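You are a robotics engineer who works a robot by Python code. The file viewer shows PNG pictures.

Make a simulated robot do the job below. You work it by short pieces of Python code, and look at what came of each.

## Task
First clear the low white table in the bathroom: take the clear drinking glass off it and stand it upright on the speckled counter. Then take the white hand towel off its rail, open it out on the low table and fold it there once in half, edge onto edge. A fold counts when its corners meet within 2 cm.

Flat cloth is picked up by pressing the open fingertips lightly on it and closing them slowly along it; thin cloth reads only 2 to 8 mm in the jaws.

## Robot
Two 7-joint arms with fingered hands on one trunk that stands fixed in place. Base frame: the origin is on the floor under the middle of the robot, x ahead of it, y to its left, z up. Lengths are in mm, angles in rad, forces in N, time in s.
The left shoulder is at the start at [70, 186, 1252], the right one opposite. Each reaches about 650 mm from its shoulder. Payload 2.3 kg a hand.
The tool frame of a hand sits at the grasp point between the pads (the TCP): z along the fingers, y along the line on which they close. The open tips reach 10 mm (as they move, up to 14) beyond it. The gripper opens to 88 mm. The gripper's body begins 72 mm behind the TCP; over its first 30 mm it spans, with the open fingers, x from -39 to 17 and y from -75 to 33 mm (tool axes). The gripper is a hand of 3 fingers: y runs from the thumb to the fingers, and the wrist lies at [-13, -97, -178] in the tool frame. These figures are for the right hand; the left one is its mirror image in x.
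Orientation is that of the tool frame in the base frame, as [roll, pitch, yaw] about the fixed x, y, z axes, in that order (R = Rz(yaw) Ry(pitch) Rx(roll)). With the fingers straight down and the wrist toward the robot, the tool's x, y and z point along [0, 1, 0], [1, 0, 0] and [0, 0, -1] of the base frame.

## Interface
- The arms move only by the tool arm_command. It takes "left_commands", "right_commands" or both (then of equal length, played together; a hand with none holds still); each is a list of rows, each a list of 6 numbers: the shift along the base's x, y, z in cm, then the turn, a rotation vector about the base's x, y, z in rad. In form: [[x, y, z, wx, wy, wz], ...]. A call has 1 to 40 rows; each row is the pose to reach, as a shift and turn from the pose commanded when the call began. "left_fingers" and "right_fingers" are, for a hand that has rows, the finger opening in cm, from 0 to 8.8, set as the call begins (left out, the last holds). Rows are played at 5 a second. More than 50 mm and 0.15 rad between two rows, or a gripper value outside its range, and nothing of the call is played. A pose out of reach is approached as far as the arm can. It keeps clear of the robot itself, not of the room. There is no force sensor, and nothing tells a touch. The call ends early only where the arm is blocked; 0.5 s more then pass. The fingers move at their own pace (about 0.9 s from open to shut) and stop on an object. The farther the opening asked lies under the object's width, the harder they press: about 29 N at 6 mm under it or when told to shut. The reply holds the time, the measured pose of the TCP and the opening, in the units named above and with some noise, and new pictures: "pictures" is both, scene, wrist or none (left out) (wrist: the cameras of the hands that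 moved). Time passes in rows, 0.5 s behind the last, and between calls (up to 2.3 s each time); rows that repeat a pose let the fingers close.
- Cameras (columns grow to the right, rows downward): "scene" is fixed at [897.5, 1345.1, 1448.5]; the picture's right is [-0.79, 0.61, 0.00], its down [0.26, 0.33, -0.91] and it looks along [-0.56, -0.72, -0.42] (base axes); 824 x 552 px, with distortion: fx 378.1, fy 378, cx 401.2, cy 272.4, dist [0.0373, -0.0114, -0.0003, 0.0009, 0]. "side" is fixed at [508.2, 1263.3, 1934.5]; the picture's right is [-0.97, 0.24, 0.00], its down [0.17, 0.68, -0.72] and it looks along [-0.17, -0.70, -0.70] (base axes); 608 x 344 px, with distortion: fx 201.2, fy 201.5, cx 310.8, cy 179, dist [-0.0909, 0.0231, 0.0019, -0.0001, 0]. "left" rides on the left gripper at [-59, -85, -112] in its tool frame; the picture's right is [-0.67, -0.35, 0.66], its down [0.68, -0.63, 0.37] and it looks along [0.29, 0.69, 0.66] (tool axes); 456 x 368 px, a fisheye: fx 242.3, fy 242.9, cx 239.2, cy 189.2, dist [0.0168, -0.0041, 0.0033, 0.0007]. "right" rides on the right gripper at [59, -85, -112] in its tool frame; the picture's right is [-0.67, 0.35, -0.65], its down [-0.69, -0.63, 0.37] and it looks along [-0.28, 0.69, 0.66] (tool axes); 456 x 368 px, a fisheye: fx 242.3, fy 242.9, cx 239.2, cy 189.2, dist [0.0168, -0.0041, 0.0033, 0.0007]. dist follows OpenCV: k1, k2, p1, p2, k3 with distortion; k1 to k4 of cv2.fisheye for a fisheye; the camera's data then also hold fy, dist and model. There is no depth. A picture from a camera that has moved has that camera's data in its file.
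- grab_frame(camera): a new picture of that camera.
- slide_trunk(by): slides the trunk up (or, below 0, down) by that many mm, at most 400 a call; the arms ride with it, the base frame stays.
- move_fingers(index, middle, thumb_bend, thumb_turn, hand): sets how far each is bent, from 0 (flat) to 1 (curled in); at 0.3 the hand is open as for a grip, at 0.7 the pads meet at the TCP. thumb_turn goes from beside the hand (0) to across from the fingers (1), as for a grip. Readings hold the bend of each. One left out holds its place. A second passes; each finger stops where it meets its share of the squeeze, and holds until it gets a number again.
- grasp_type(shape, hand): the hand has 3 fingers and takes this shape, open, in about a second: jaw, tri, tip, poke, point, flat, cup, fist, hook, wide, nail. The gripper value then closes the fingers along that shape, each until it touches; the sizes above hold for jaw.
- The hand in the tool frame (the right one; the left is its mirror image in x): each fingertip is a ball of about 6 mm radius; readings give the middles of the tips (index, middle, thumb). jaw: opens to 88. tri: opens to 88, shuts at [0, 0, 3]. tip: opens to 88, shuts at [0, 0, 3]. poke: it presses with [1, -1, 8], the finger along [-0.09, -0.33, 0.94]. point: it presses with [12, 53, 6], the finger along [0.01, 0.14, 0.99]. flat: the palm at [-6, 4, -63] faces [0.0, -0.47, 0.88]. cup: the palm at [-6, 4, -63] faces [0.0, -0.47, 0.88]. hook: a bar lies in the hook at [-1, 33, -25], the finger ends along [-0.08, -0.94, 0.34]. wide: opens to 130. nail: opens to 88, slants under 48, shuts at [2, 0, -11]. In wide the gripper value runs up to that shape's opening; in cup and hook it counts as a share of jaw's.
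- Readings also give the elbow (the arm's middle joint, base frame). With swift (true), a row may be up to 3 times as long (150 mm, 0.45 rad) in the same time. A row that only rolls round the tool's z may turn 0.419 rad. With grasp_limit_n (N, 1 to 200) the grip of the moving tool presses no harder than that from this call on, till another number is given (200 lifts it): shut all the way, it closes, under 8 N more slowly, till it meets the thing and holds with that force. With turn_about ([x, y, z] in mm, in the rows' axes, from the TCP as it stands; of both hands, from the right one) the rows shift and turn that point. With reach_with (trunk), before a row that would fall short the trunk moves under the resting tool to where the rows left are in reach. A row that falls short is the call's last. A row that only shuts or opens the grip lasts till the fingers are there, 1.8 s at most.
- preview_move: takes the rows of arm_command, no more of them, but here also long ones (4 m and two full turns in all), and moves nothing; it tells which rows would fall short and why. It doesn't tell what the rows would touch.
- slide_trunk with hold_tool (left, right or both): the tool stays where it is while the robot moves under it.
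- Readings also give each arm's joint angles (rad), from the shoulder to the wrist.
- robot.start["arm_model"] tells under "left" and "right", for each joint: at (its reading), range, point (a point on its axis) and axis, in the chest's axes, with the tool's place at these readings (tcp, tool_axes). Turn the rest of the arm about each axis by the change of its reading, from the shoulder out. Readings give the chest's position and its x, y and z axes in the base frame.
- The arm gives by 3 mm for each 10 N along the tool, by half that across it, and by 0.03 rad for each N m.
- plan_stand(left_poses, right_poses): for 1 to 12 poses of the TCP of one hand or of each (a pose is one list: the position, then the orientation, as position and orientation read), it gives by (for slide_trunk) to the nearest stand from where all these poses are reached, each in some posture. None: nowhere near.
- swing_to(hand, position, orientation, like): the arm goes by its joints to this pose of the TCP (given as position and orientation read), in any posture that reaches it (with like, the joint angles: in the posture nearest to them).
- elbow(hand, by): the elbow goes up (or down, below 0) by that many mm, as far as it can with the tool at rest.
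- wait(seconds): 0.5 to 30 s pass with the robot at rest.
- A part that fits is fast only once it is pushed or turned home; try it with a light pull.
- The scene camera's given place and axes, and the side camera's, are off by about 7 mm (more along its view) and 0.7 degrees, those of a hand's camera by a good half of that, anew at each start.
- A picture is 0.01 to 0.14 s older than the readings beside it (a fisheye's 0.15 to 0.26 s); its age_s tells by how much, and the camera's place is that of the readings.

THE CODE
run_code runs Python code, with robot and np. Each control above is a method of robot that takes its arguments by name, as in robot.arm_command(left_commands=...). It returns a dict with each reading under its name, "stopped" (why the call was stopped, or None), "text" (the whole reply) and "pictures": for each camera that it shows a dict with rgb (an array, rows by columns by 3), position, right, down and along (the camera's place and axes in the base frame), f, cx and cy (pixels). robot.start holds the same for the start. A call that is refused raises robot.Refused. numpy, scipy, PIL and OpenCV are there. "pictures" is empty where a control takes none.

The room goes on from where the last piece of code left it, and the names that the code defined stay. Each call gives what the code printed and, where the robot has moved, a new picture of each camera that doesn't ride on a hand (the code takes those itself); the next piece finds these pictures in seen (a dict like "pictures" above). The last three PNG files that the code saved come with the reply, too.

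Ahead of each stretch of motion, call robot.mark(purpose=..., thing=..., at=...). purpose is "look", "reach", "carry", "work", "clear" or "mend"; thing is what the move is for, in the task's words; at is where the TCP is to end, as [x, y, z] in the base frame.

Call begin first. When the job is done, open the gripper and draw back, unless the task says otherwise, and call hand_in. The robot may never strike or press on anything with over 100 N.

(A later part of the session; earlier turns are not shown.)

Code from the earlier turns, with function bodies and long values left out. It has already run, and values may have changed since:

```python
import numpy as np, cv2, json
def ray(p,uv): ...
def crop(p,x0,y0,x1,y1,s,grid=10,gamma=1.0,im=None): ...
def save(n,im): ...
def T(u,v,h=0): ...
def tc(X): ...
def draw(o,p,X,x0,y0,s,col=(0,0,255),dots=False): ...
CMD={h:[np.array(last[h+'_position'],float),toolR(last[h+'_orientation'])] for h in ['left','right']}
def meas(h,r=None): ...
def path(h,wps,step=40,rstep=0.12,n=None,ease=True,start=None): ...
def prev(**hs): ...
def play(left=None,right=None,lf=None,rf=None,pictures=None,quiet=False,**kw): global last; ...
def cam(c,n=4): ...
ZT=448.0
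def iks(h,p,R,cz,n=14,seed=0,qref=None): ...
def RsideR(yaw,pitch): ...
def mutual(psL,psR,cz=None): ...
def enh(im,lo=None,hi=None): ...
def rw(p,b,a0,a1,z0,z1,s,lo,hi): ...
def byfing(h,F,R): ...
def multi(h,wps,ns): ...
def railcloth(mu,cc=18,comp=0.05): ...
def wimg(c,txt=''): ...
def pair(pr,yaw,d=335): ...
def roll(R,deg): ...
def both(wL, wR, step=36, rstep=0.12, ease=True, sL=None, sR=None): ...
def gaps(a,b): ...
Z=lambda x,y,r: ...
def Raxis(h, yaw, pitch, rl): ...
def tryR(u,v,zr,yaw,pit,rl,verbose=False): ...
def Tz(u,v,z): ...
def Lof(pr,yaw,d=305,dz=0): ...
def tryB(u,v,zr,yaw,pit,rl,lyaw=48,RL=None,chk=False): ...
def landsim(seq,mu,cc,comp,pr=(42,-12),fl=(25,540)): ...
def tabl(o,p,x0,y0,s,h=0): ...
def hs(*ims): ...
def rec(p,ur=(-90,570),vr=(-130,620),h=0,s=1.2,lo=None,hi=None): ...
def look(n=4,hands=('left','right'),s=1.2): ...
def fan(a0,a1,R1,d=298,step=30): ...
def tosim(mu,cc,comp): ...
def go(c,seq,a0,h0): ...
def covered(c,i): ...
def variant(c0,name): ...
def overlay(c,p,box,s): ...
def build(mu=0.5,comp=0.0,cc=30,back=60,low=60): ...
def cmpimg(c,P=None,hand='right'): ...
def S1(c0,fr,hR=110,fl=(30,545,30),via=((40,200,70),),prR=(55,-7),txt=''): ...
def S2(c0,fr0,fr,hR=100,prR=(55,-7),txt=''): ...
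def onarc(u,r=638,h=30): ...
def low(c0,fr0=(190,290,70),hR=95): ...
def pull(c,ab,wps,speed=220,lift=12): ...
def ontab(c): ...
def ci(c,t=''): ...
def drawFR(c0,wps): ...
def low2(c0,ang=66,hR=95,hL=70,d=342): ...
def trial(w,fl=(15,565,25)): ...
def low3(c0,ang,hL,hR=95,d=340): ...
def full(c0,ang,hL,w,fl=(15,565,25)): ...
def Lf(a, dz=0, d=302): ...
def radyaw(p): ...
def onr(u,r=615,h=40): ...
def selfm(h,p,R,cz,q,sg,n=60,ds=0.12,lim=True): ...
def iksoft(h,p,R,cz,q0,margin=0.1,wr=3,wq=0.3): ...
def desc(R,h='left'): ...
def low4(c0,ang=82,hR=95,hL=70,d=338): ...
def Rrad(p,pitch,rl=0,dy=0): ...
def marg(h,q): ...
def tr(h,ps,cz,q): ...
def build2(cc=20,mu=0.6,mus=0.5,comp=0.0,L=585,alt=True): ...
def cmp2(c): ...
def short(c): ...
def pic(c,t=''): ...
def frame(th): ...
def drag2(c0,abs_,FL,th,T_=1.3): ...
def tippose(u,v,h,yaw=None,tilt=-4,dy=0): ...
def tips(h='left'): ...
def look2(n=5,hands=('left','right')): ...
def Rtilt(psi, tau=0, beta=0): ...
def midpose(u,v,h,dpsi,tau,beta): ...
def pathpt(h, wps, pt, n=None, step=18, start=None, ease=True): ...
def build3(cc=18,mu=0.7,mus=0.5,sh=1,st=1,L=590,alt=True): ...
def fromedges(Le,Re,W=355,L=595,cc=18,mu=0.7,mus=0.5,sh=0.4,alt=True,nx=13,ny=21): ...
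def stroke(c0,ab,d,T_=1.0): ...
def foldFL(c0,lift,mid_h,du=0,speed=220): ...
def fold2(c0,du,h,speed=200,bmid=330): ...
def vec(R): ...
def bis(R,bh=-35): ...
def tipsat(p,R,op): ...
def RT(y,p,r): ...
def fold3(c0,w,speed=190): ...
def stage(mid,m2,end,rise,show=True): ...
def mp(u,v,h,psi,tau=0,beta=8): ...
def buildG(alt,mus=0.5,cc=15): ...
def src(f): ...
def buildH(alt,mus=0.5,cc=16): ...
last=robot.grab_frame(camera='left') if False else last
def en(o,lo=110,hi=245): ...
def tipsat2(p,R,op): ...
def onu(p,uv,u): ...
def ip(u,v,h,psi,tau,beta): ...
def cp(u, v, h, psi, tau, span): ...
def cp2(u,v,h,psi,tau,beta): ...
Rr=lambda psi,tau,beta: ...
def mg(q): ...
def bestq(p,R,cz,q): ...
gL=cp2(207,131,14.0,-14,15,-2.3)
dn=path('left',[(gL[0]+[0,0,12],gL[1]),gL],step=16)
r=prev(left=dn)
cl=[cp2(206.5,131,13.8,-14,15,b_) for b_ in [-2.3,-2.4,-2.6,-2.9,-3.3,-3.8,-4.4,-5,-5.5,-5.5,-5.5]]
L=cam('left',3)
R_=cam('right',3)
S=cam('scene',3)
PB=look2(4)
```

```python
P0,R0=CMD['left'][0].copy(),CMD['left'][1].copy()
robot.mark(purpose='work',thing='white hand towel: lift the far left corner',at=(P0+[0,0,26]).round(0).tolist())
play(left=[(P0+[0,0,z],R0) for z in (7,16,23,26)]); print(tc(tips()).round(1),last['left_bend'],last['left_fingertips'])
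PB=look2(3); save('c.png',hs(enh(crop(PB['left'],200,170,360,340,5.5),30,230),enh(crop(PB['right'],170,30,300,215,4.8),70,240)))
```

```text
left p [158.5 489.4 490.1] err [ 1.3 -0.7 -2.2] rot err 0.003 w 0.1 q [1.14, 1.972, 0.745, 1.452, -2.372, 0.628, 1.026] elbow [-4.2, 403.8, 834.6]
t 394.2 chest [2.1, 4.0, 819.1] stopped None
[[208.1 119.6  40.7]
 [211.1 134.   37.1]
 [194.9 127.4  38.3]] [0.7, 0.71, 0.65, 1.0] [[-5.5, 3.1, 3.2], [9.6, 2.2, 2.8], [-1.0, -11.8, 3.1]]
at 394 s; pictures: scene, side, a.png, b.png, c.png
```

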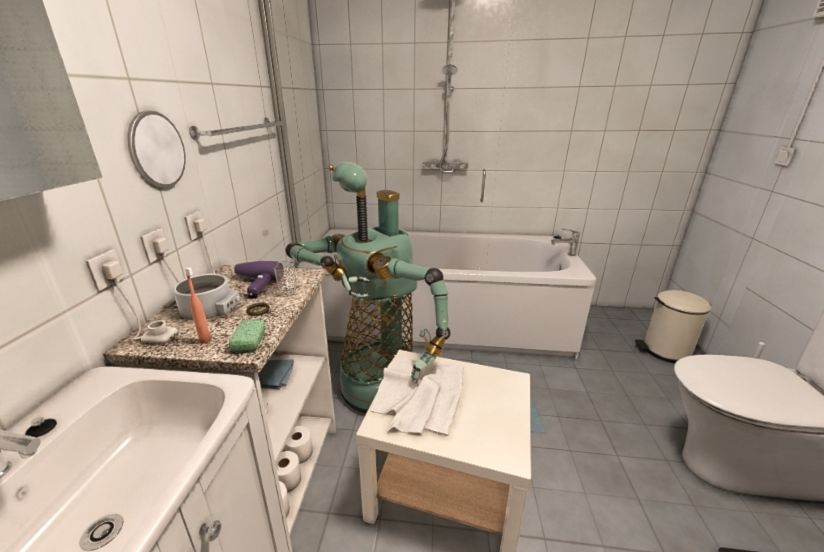

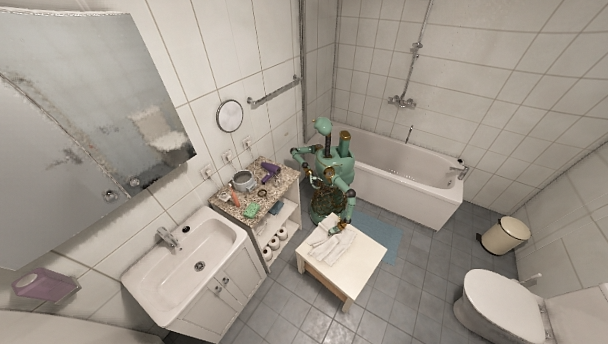

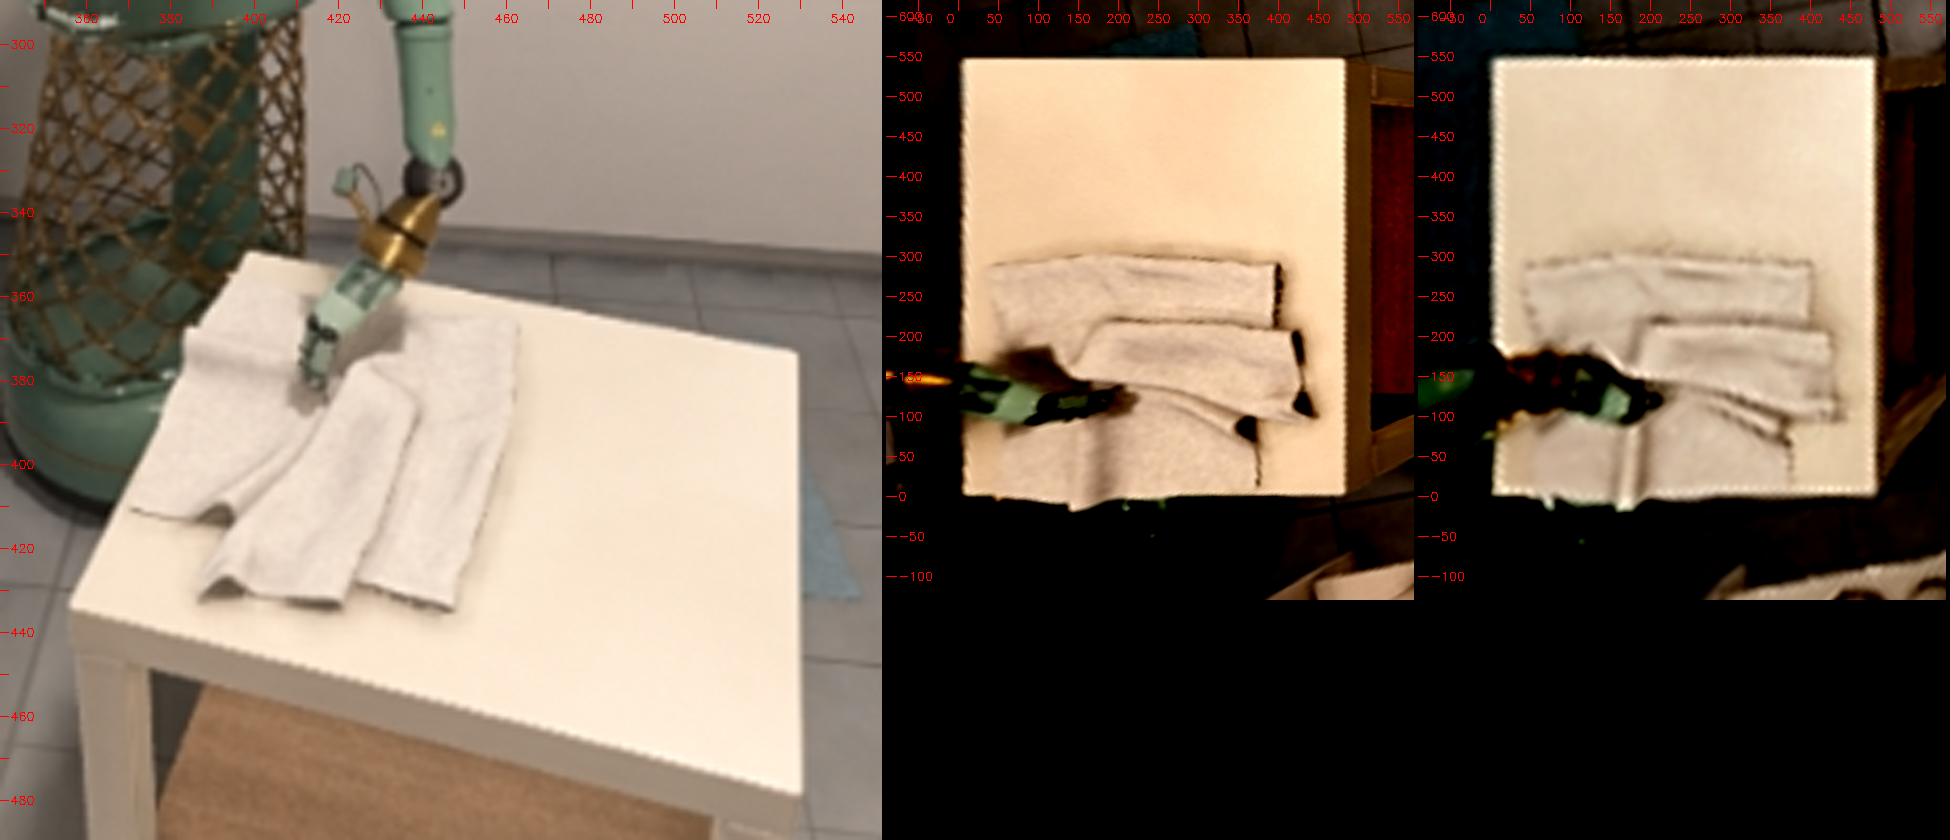

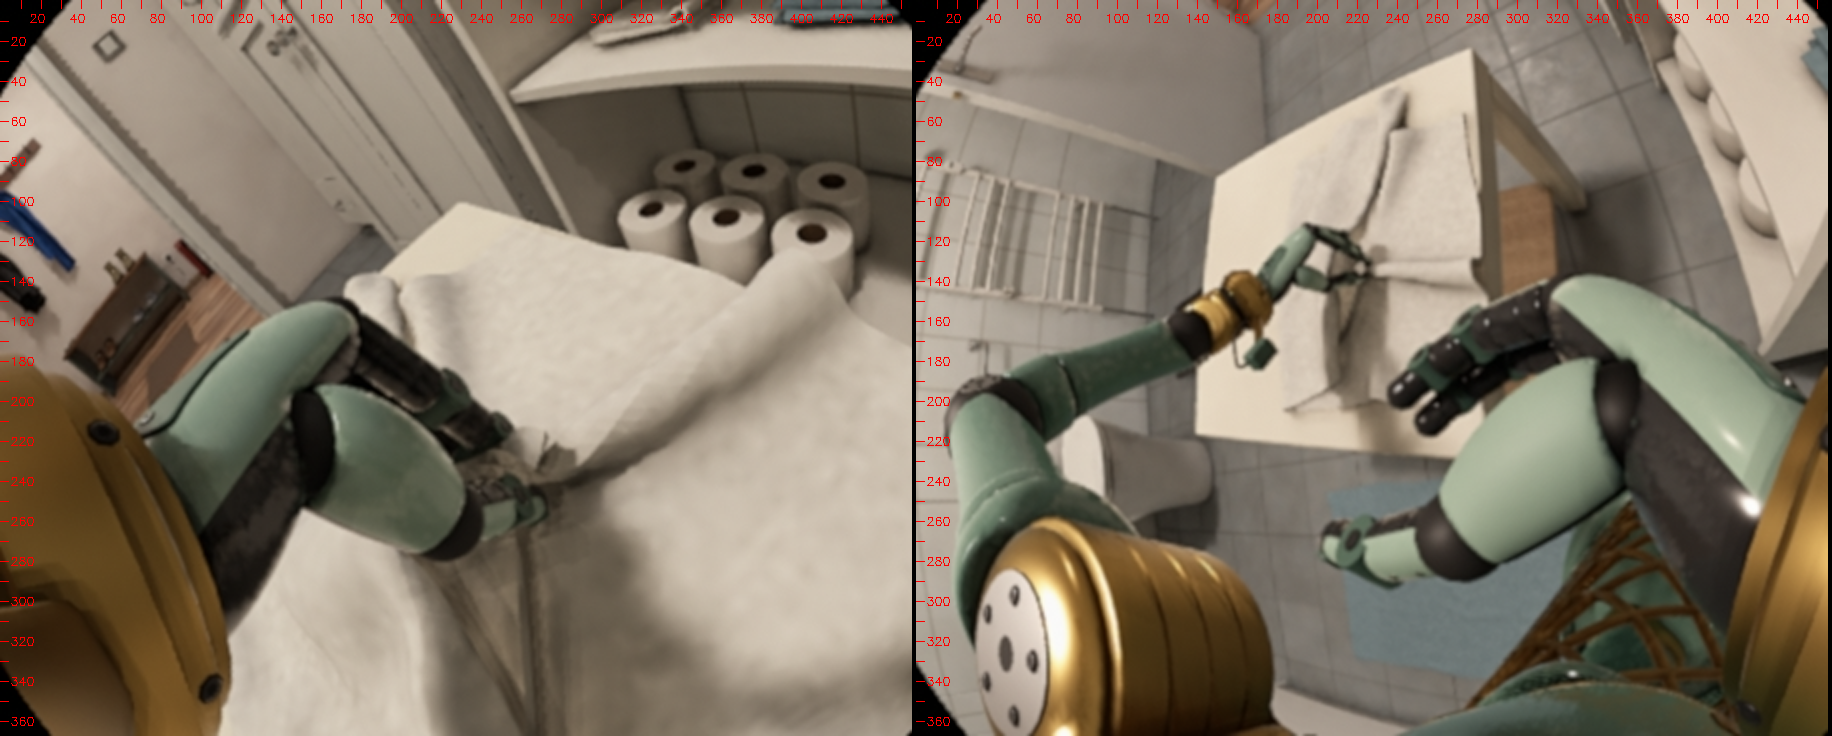

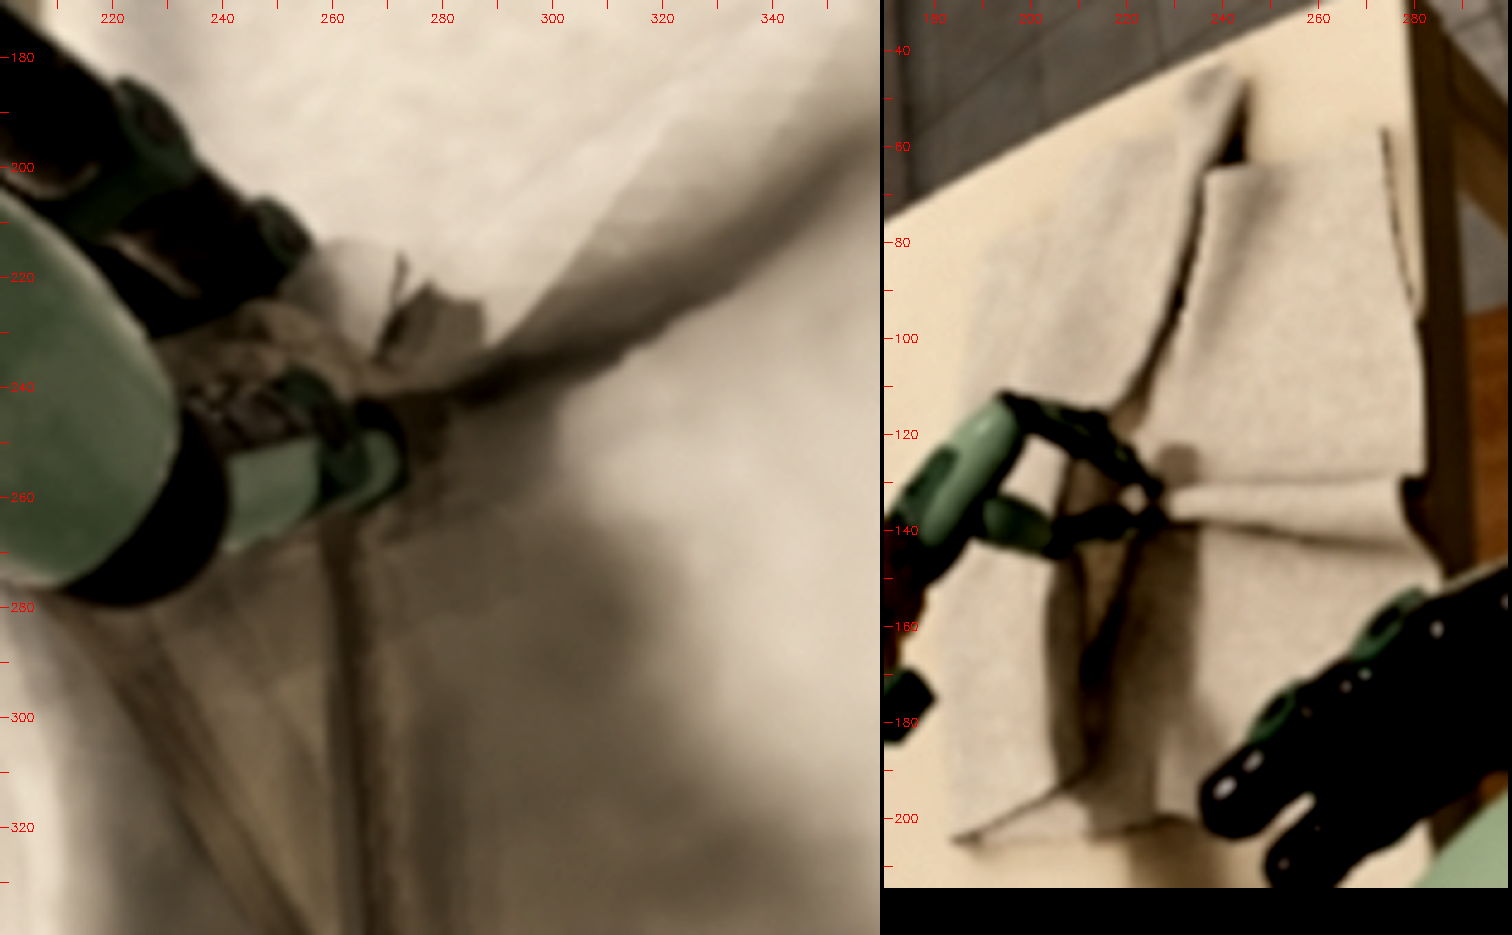

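```python
robot.mark(purpose='mend',thing='white hand towel: spread the lower layer out again',at=P0.round(0).tolist())
gR=cp2(206.5,130.5,12.8,-14,13,-3.5)
play(left=[(P0+[0,0,16],R0),(P0+[0,0,5],R0),(gR[0]+[0,0,0.5],gR[1]),gR]); print(tc(tips()).round(1))
play(left=[gR,cp2(206.5,130.5,12.5,-14,13,-2.8),cp2(206.5,130.5,12.5,-14,13,-2.2),cp2(206.5,130.5,12.5,-14,13,-2.0)],lf=62); print(tc(tips()).round(1),last['left_bend'],last['left_fingertips'])
PB=look2(2); save('c.png',hs(enh(crop(PB['left'],195,160,365,368,4.6),50,235),enh(crop(PB['right'],170,30,300,215,4.8),70,240)))
```

```text
left p [159.7 486.5 463.6] err [ 2.  -3.2 -1.5] rot err 0.007 w 0.1 q [1.323, 1.916, 0.562, 1.401, -2.335, 0.572, 0.963] elbow [1.4, 406.7, 817.9]
t 395.3 chest [2.1, 3.1, 818.1] stopped None
[[207.4 116.6  14. ]
 [208.9 131.7  10.8]
 [194.2 124.5  12. ]]
left p [159.5 486.3 462.3] err [ 1.7 -3.4 -2.5] rot err 0.009 w 23.9 q [1.288, 1.908, 0.593, 1.41, -2.346, 0.552, 0.986] elbow [3.0, 408.5, 817.3]
t 397.2 chest [2.3, 3.4, 817.9] stopped None
[[215.8 115.5  14. ]
 [226.4 126.9  11.3]
 [196.8 123.9  13.8]] [0.66, 0.59, 0.62, 1.0] [[-4.7, 11.8, 1.9], [9.3, 19.2, 1.8], [-1.4, -8.6, 0.5]]
at 398 s; pictures: scene, side, a.png, b.png, c.png
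```

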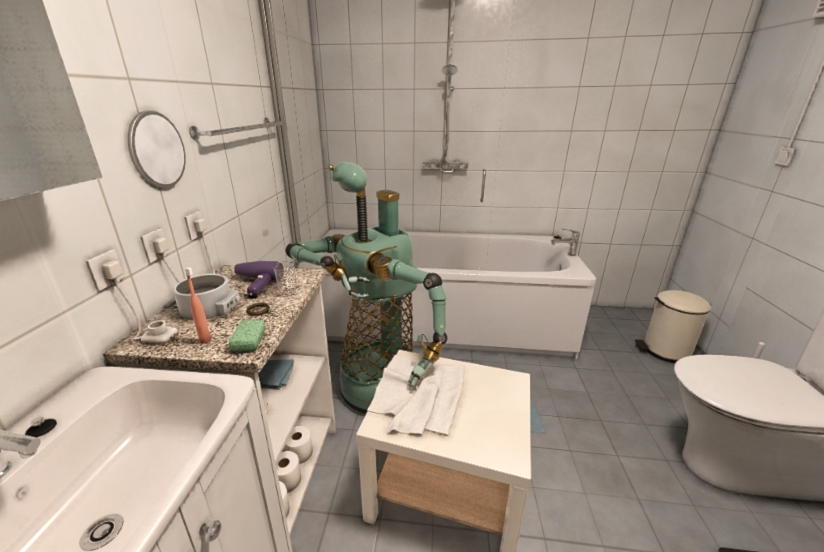

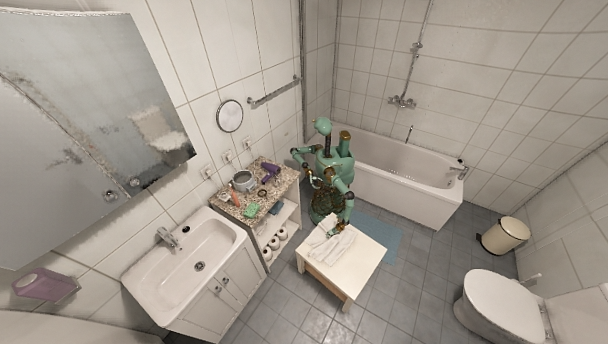

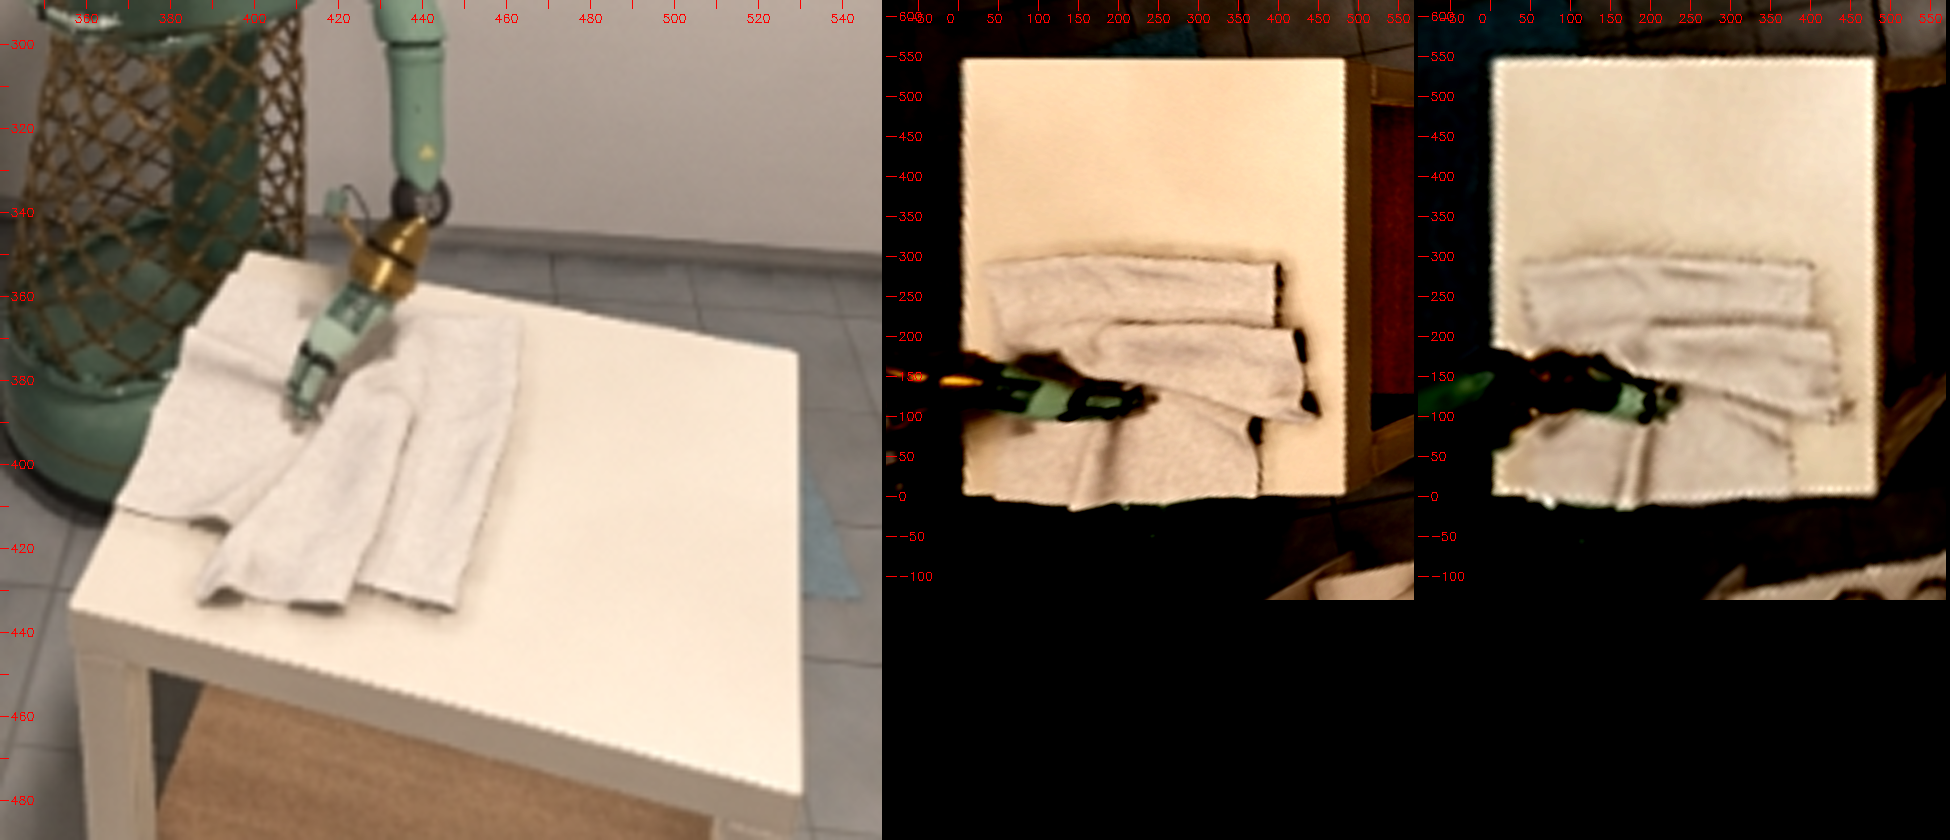

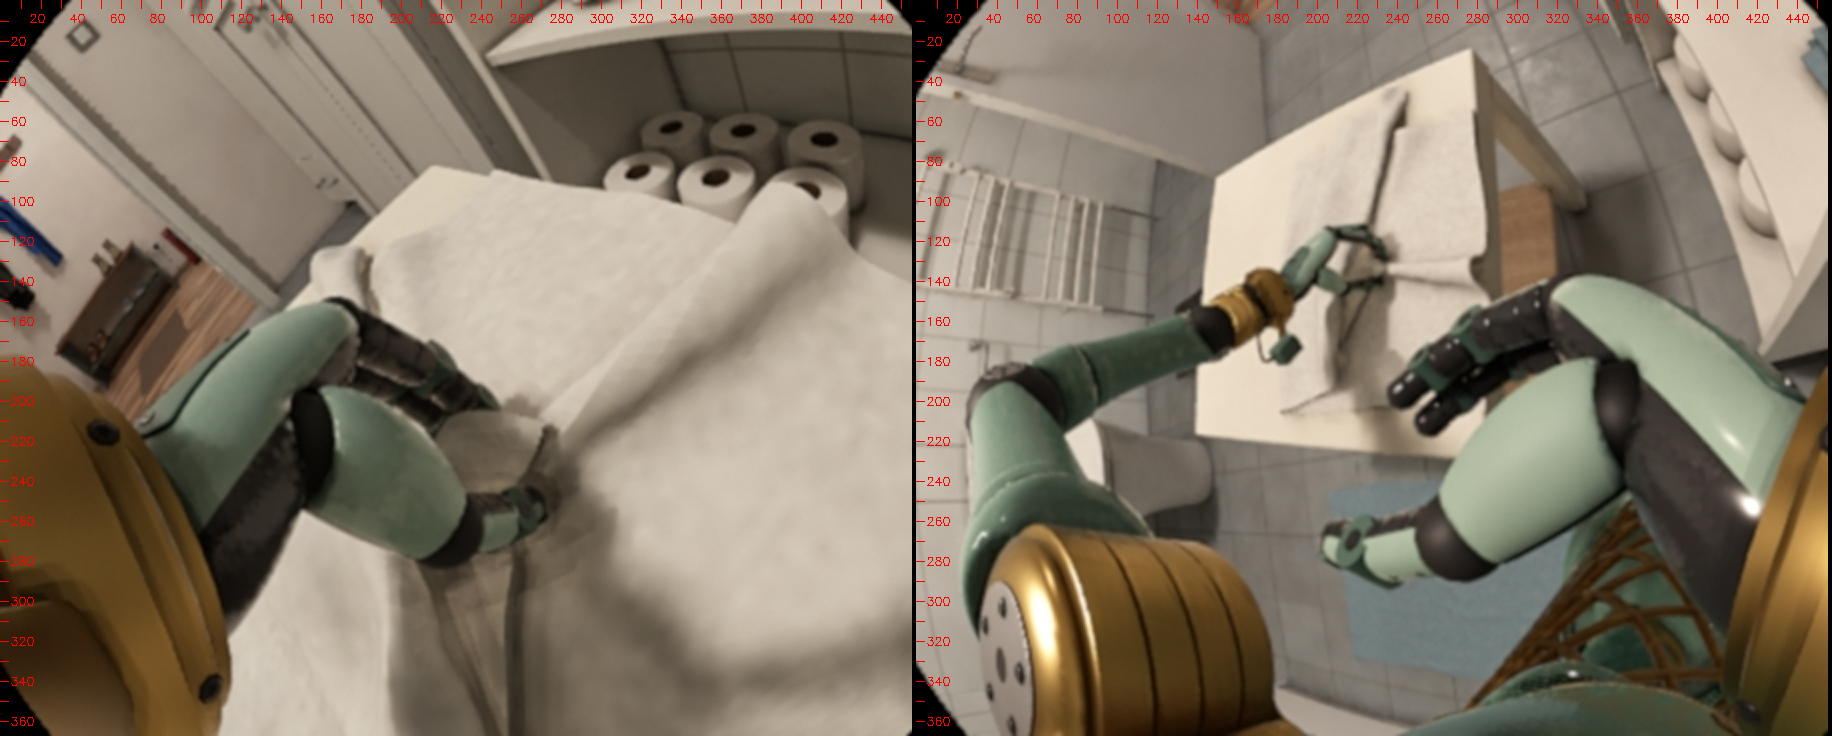

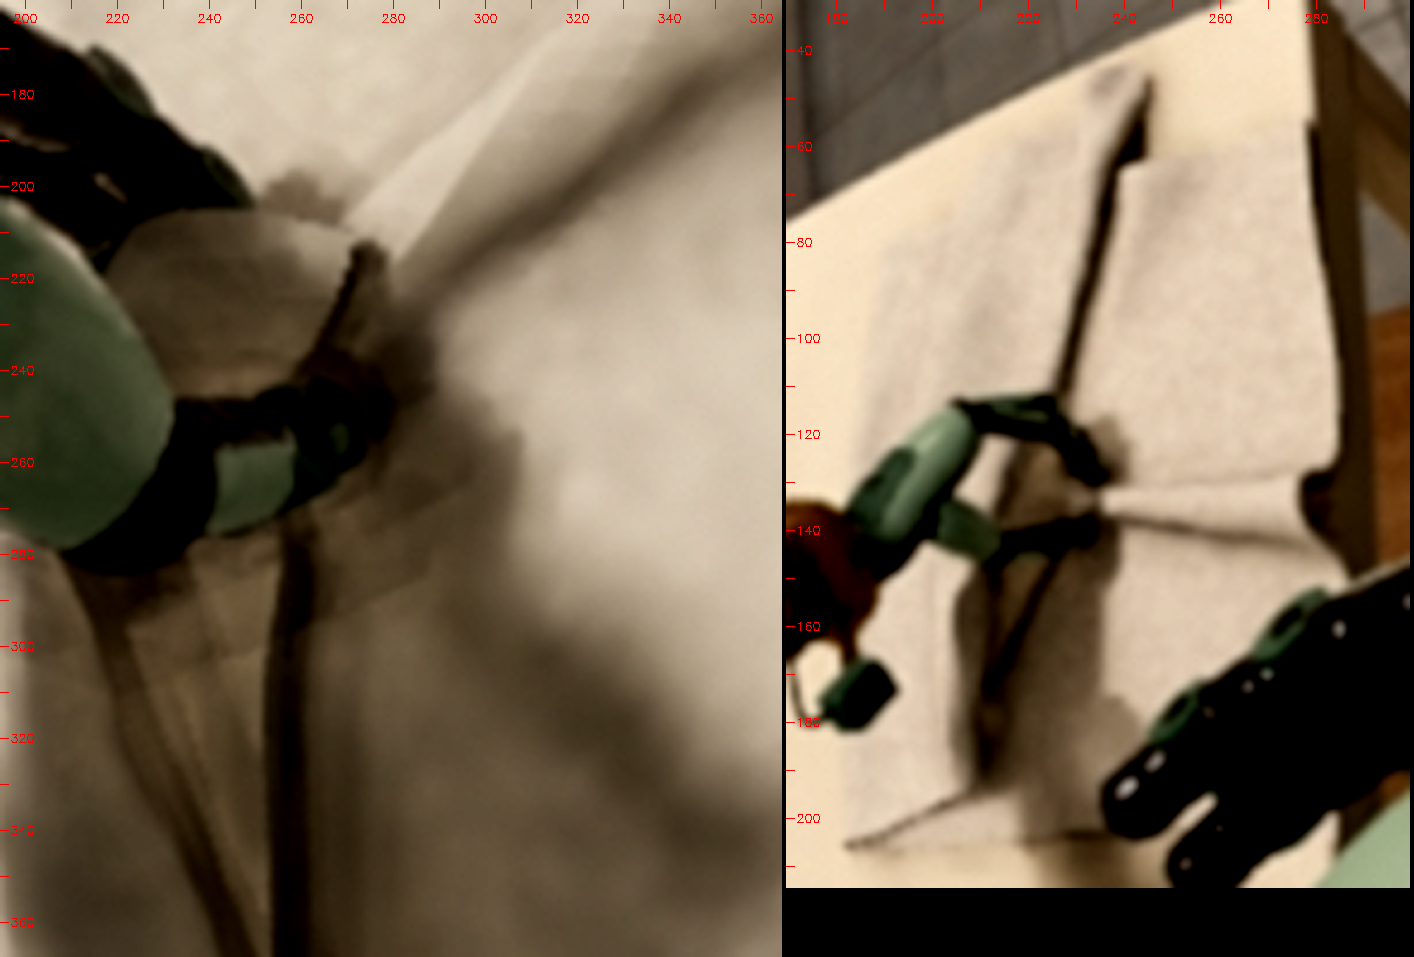

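```python
L=cam('left',6); R_=cam('right',6)
o=crop(L,195,170,320,300,7.5,gamma=0.75); draw(o,L,tips(),195,170,7.5,col=(0,255,0),dots=True)
save('a.png',hs(o,crop(R_,205,105,265,160,17)))
```

```text
at 398 s; pictures: a.png
```

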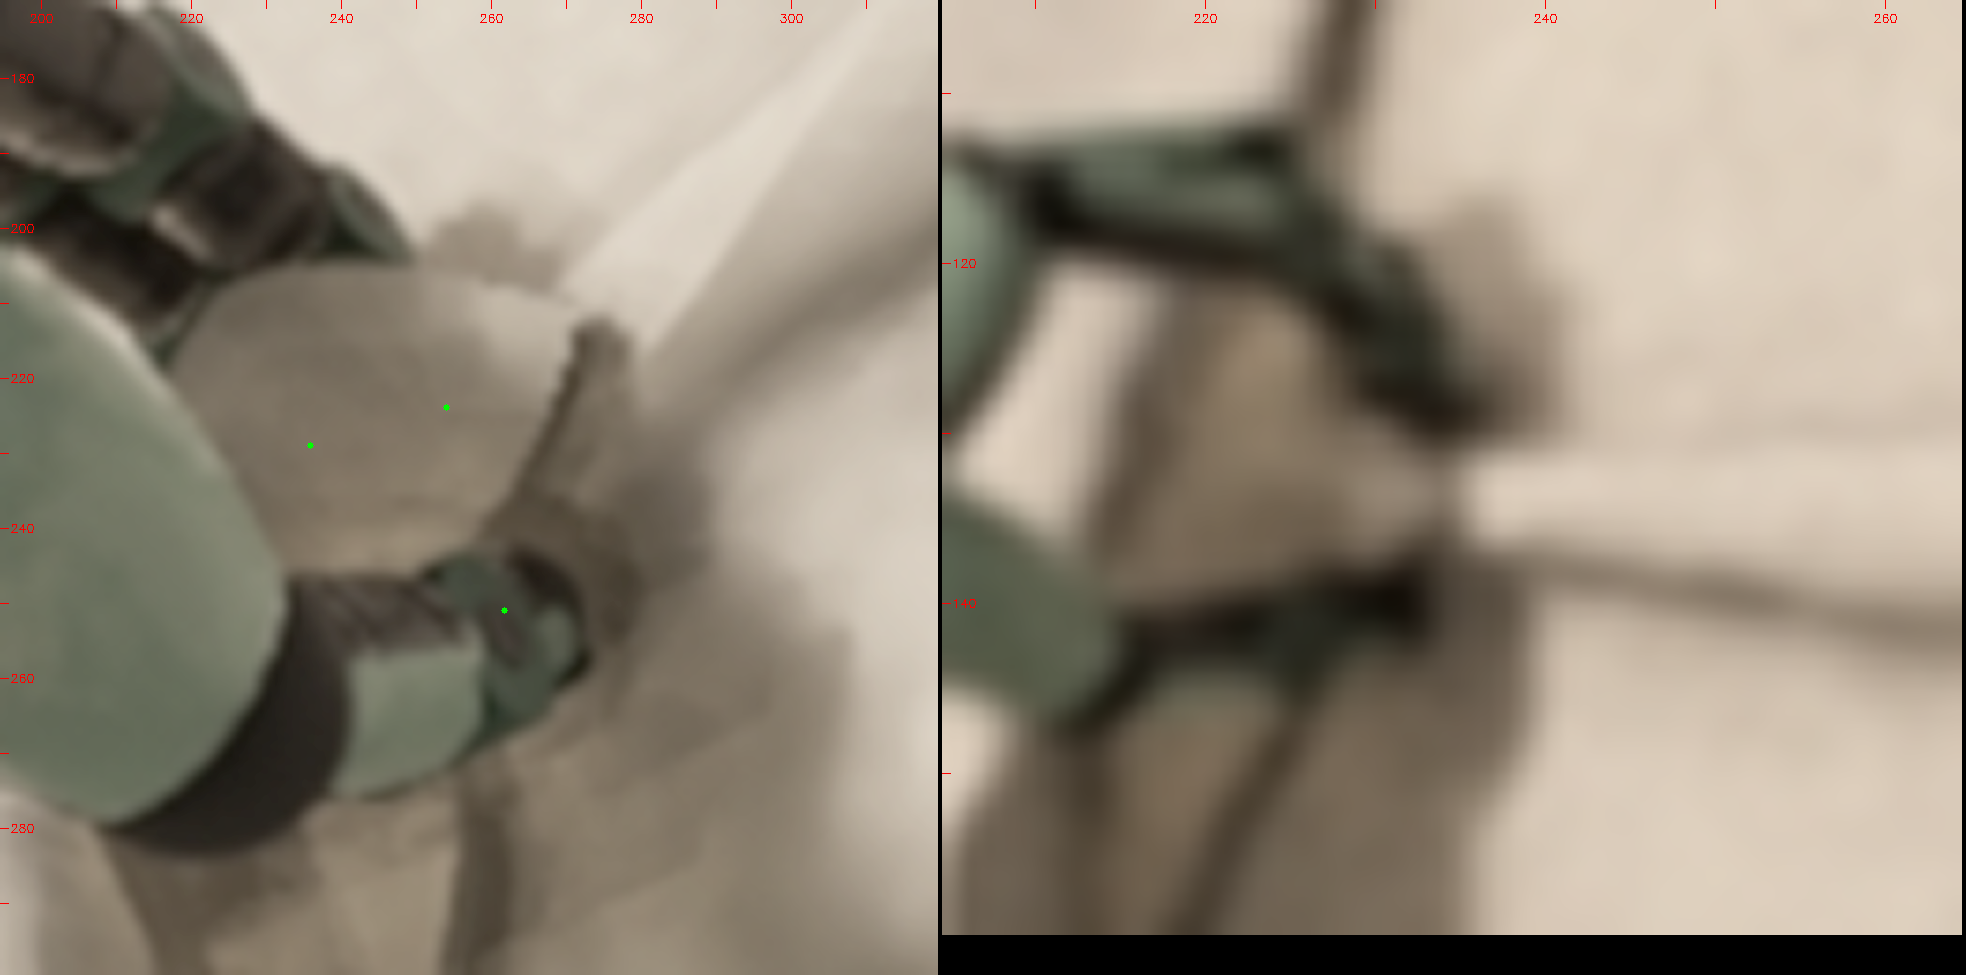

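```python
p_,Rm=meas('left'); o_=np.array(L['position'])
for uv in [(218,215),(225,206),(240,204),(258,207),(272,212),(265,228),(258,240),(278,222)]:
    d=ray(L,uv); out=[]
    for hh in (34,28,22,16,10):
        X=o_+d*(ZT+hh-o_[2])/d[2]; out.append(tc(X)[:2].round(0).tolist())
    print(uv,out)
print(tc(tips()).round(0))
S=cam('scene',8); Sd=cam('side',8)
save('a.png',hs(crop(S,395,365,435,405,24),crop(Sd,318,222,342,246,40)))
```

```text
(218, 215) [[225.0, 127.0], [232.0, 128.0], [238.0, 129.0], [244.0, 129.0], [250.0, 130.0]]
(225, 206) [[226.0, 120.0], [233.0, 120.0], [239.0, 121.0], [245.0, 121.0], [252.0, 122.0]]
(240, 204) [[218.0, 113.0], [224.0, 113.0], [230.0, 112.0], [236.0, 112.0], [242.0, 112.0]]
(258, 207) [[206.0, 107.0], [211.0, 106.0], [216.0, 106.0], [222.0, 106.0], [227.0, 105.0]]
(272, 212) [[196.0, 104.0], [201.0, 103.0], [206.0, 103.0], [210.0, 102.0], [215.0, 102.0]]
(265, 228) [[192.0, 113.0], [197.0, 113.0], [201.0, 113.0], [206.0, 113.0], [210.0, 112.0]]
(258, 240) [[190.0, 120.0], [194.0, 120.0], [199.0, 120.0], [203.0, 121.0], [207.0, 121.0]]
(278, 222) [[189.0, 106.0], [193.0, 105.0], [197.0, 105.0], [201.0, 104.0], [206.0, 104.0]]
[[216. 115.  14.]
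 [226. 127.  11.]
 [197. 124.  14.]]
at 398 s; pictures: a.png
```

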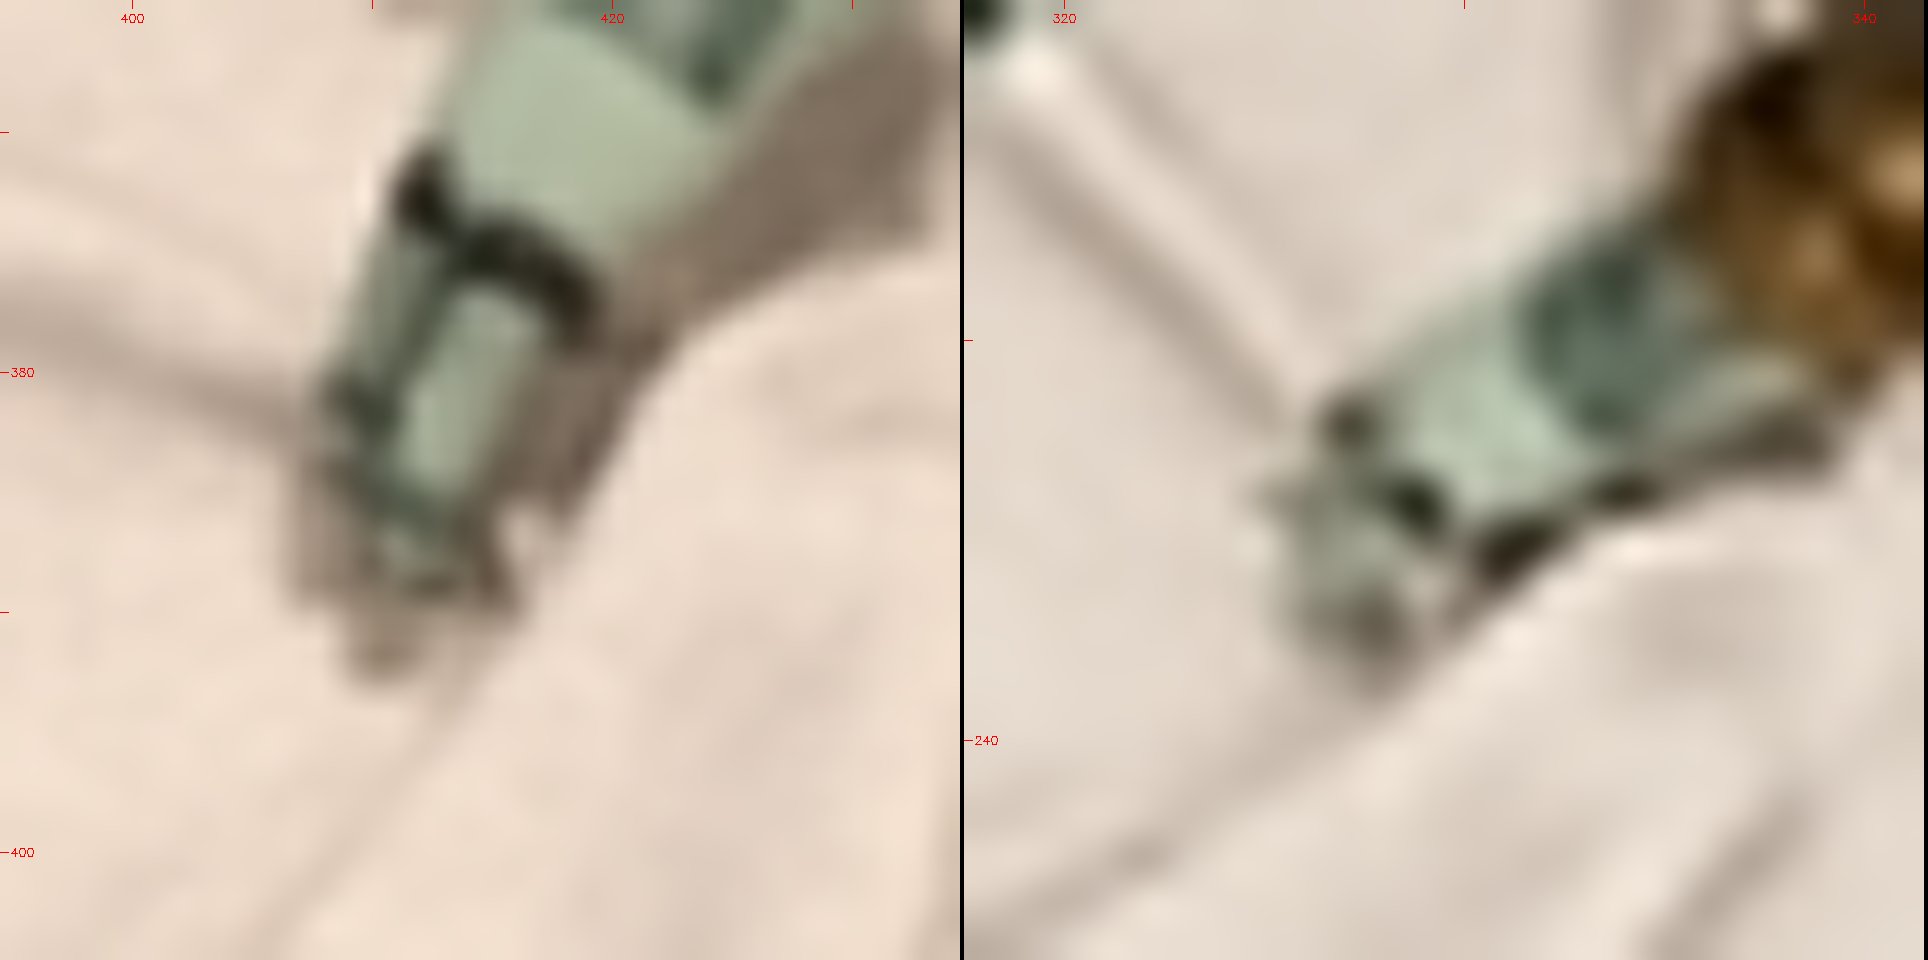

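```python
robot.mark(purpose='mend',thing='white hand towel: far left corner, take the top layer only',at=T(204,133,30).round(0).tolist())
g0=tuple(CMD['left'])
play(left=[g0]*4,lf=13); print(tc(tips()).round(1),last['left_bend'],last['left_fingertips'])
L1=cam('left',1); o1=crop(L1,195,170,320,300,7,gamma=0.75); draw(o1,L1,tips(),195,170,7,col=(0,255,0),dots=True)
save('a.png',o1)
```

```text
left p [159.2 486.4 462.6] err [ 1.4 -3.3 -2.2] rot err 0.008 w 9.9 q [1.285, 1.906, 0.595, 1.408, -2.346, 0.552, 0.988] elbow [3.0, 408.5, 817.3]
t 399.2 chest [2.1, 3.2, 818.0] stopped None
[[211.8 116.7  13.5]
 [216.3 129.4  10.4]
 [198.  125.3  13.4]] [0.69, 0.68, 0.66, 1.0] [[-4.5, 7.9, 2.5], [9.2, 9.0, 2.6], [0.2, -7.6, 0.9]]
at 399 s; pictures: scene, side, a.png
```

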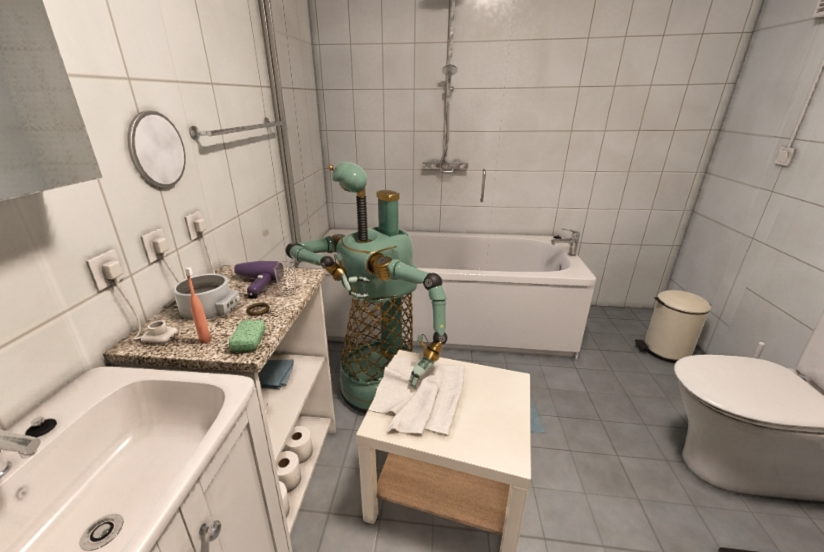

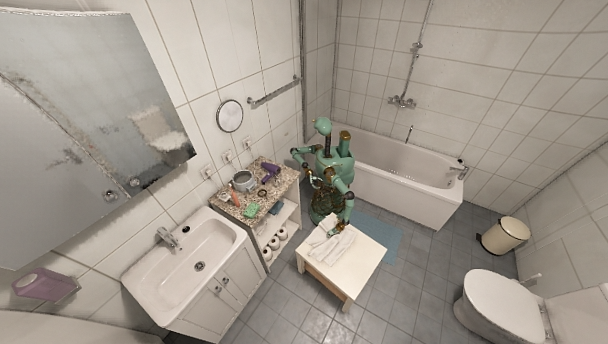

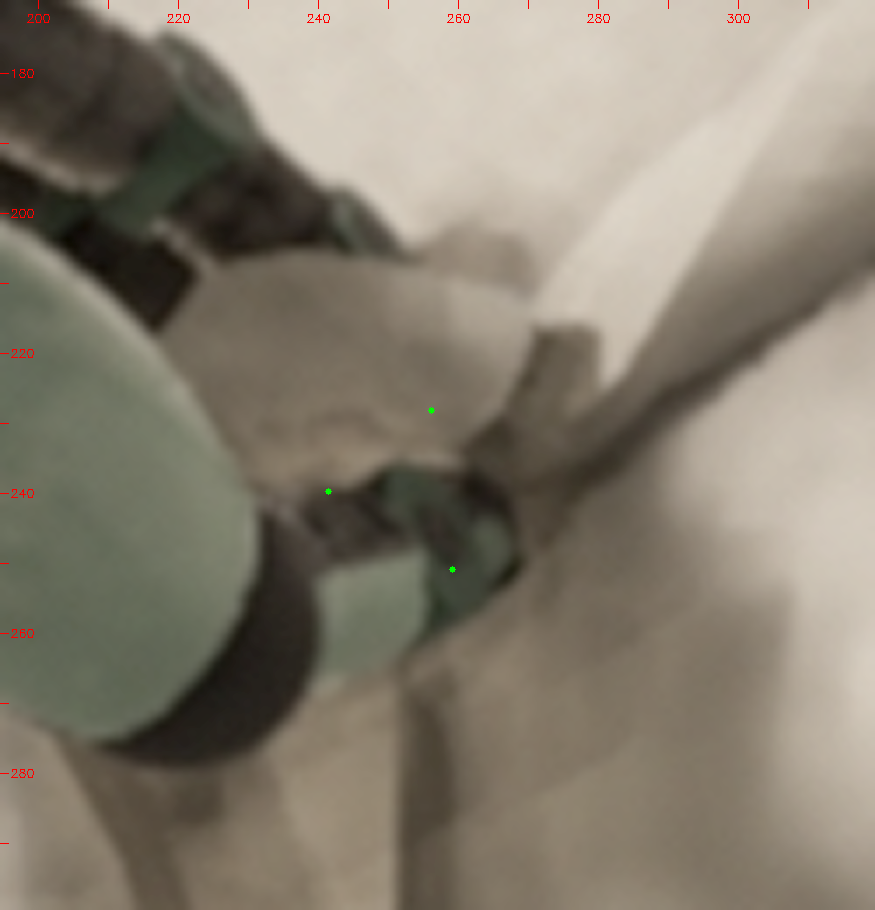

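```python
ps=[cp2(206-0.7*i,131+0.8*i,h_,-14,13,-2) for i,h_ in enumerate((15,19,24,28))]
play(left=ps,lf=20); print(tc(tips()).round(1),last['left_bend'],last['left_fingertips'])
L1=cam('left',3); o1=crop(L1,195,170,330,310,7,gamma=0.75); draw(o1,L1,tips(),195,170,7,col=(0,255,0),dots=True)
R_=cam('right',3); save('a.png',hs(o1,crop(R_,200,100,265,160,15)))
```

```text
left p [156.6 488.  478.3] err [ 2.6 -2.6 -2. ] rot err 0.008 w 20.4 q [1.164, 1.955, 0.735, 1.463, -2.4, 0.541, 1.033] elbow [-2.1, 403.7, 830.5]
t 400.3 chest [2.0, 3.4, 819.0] stopped None
[[218.3 118.   28.4]
 [222.4 129.7  25.7]
 [187.6 130.3  27.8]] [0.61, 0.61, 0.61, 1.0] [[-3.9, 15.7, 3.5], [8.8, 16.7, 3.4], [0.3, -17.1, 1.8]]
at 400 s; pictures: scene, side, a.png
```

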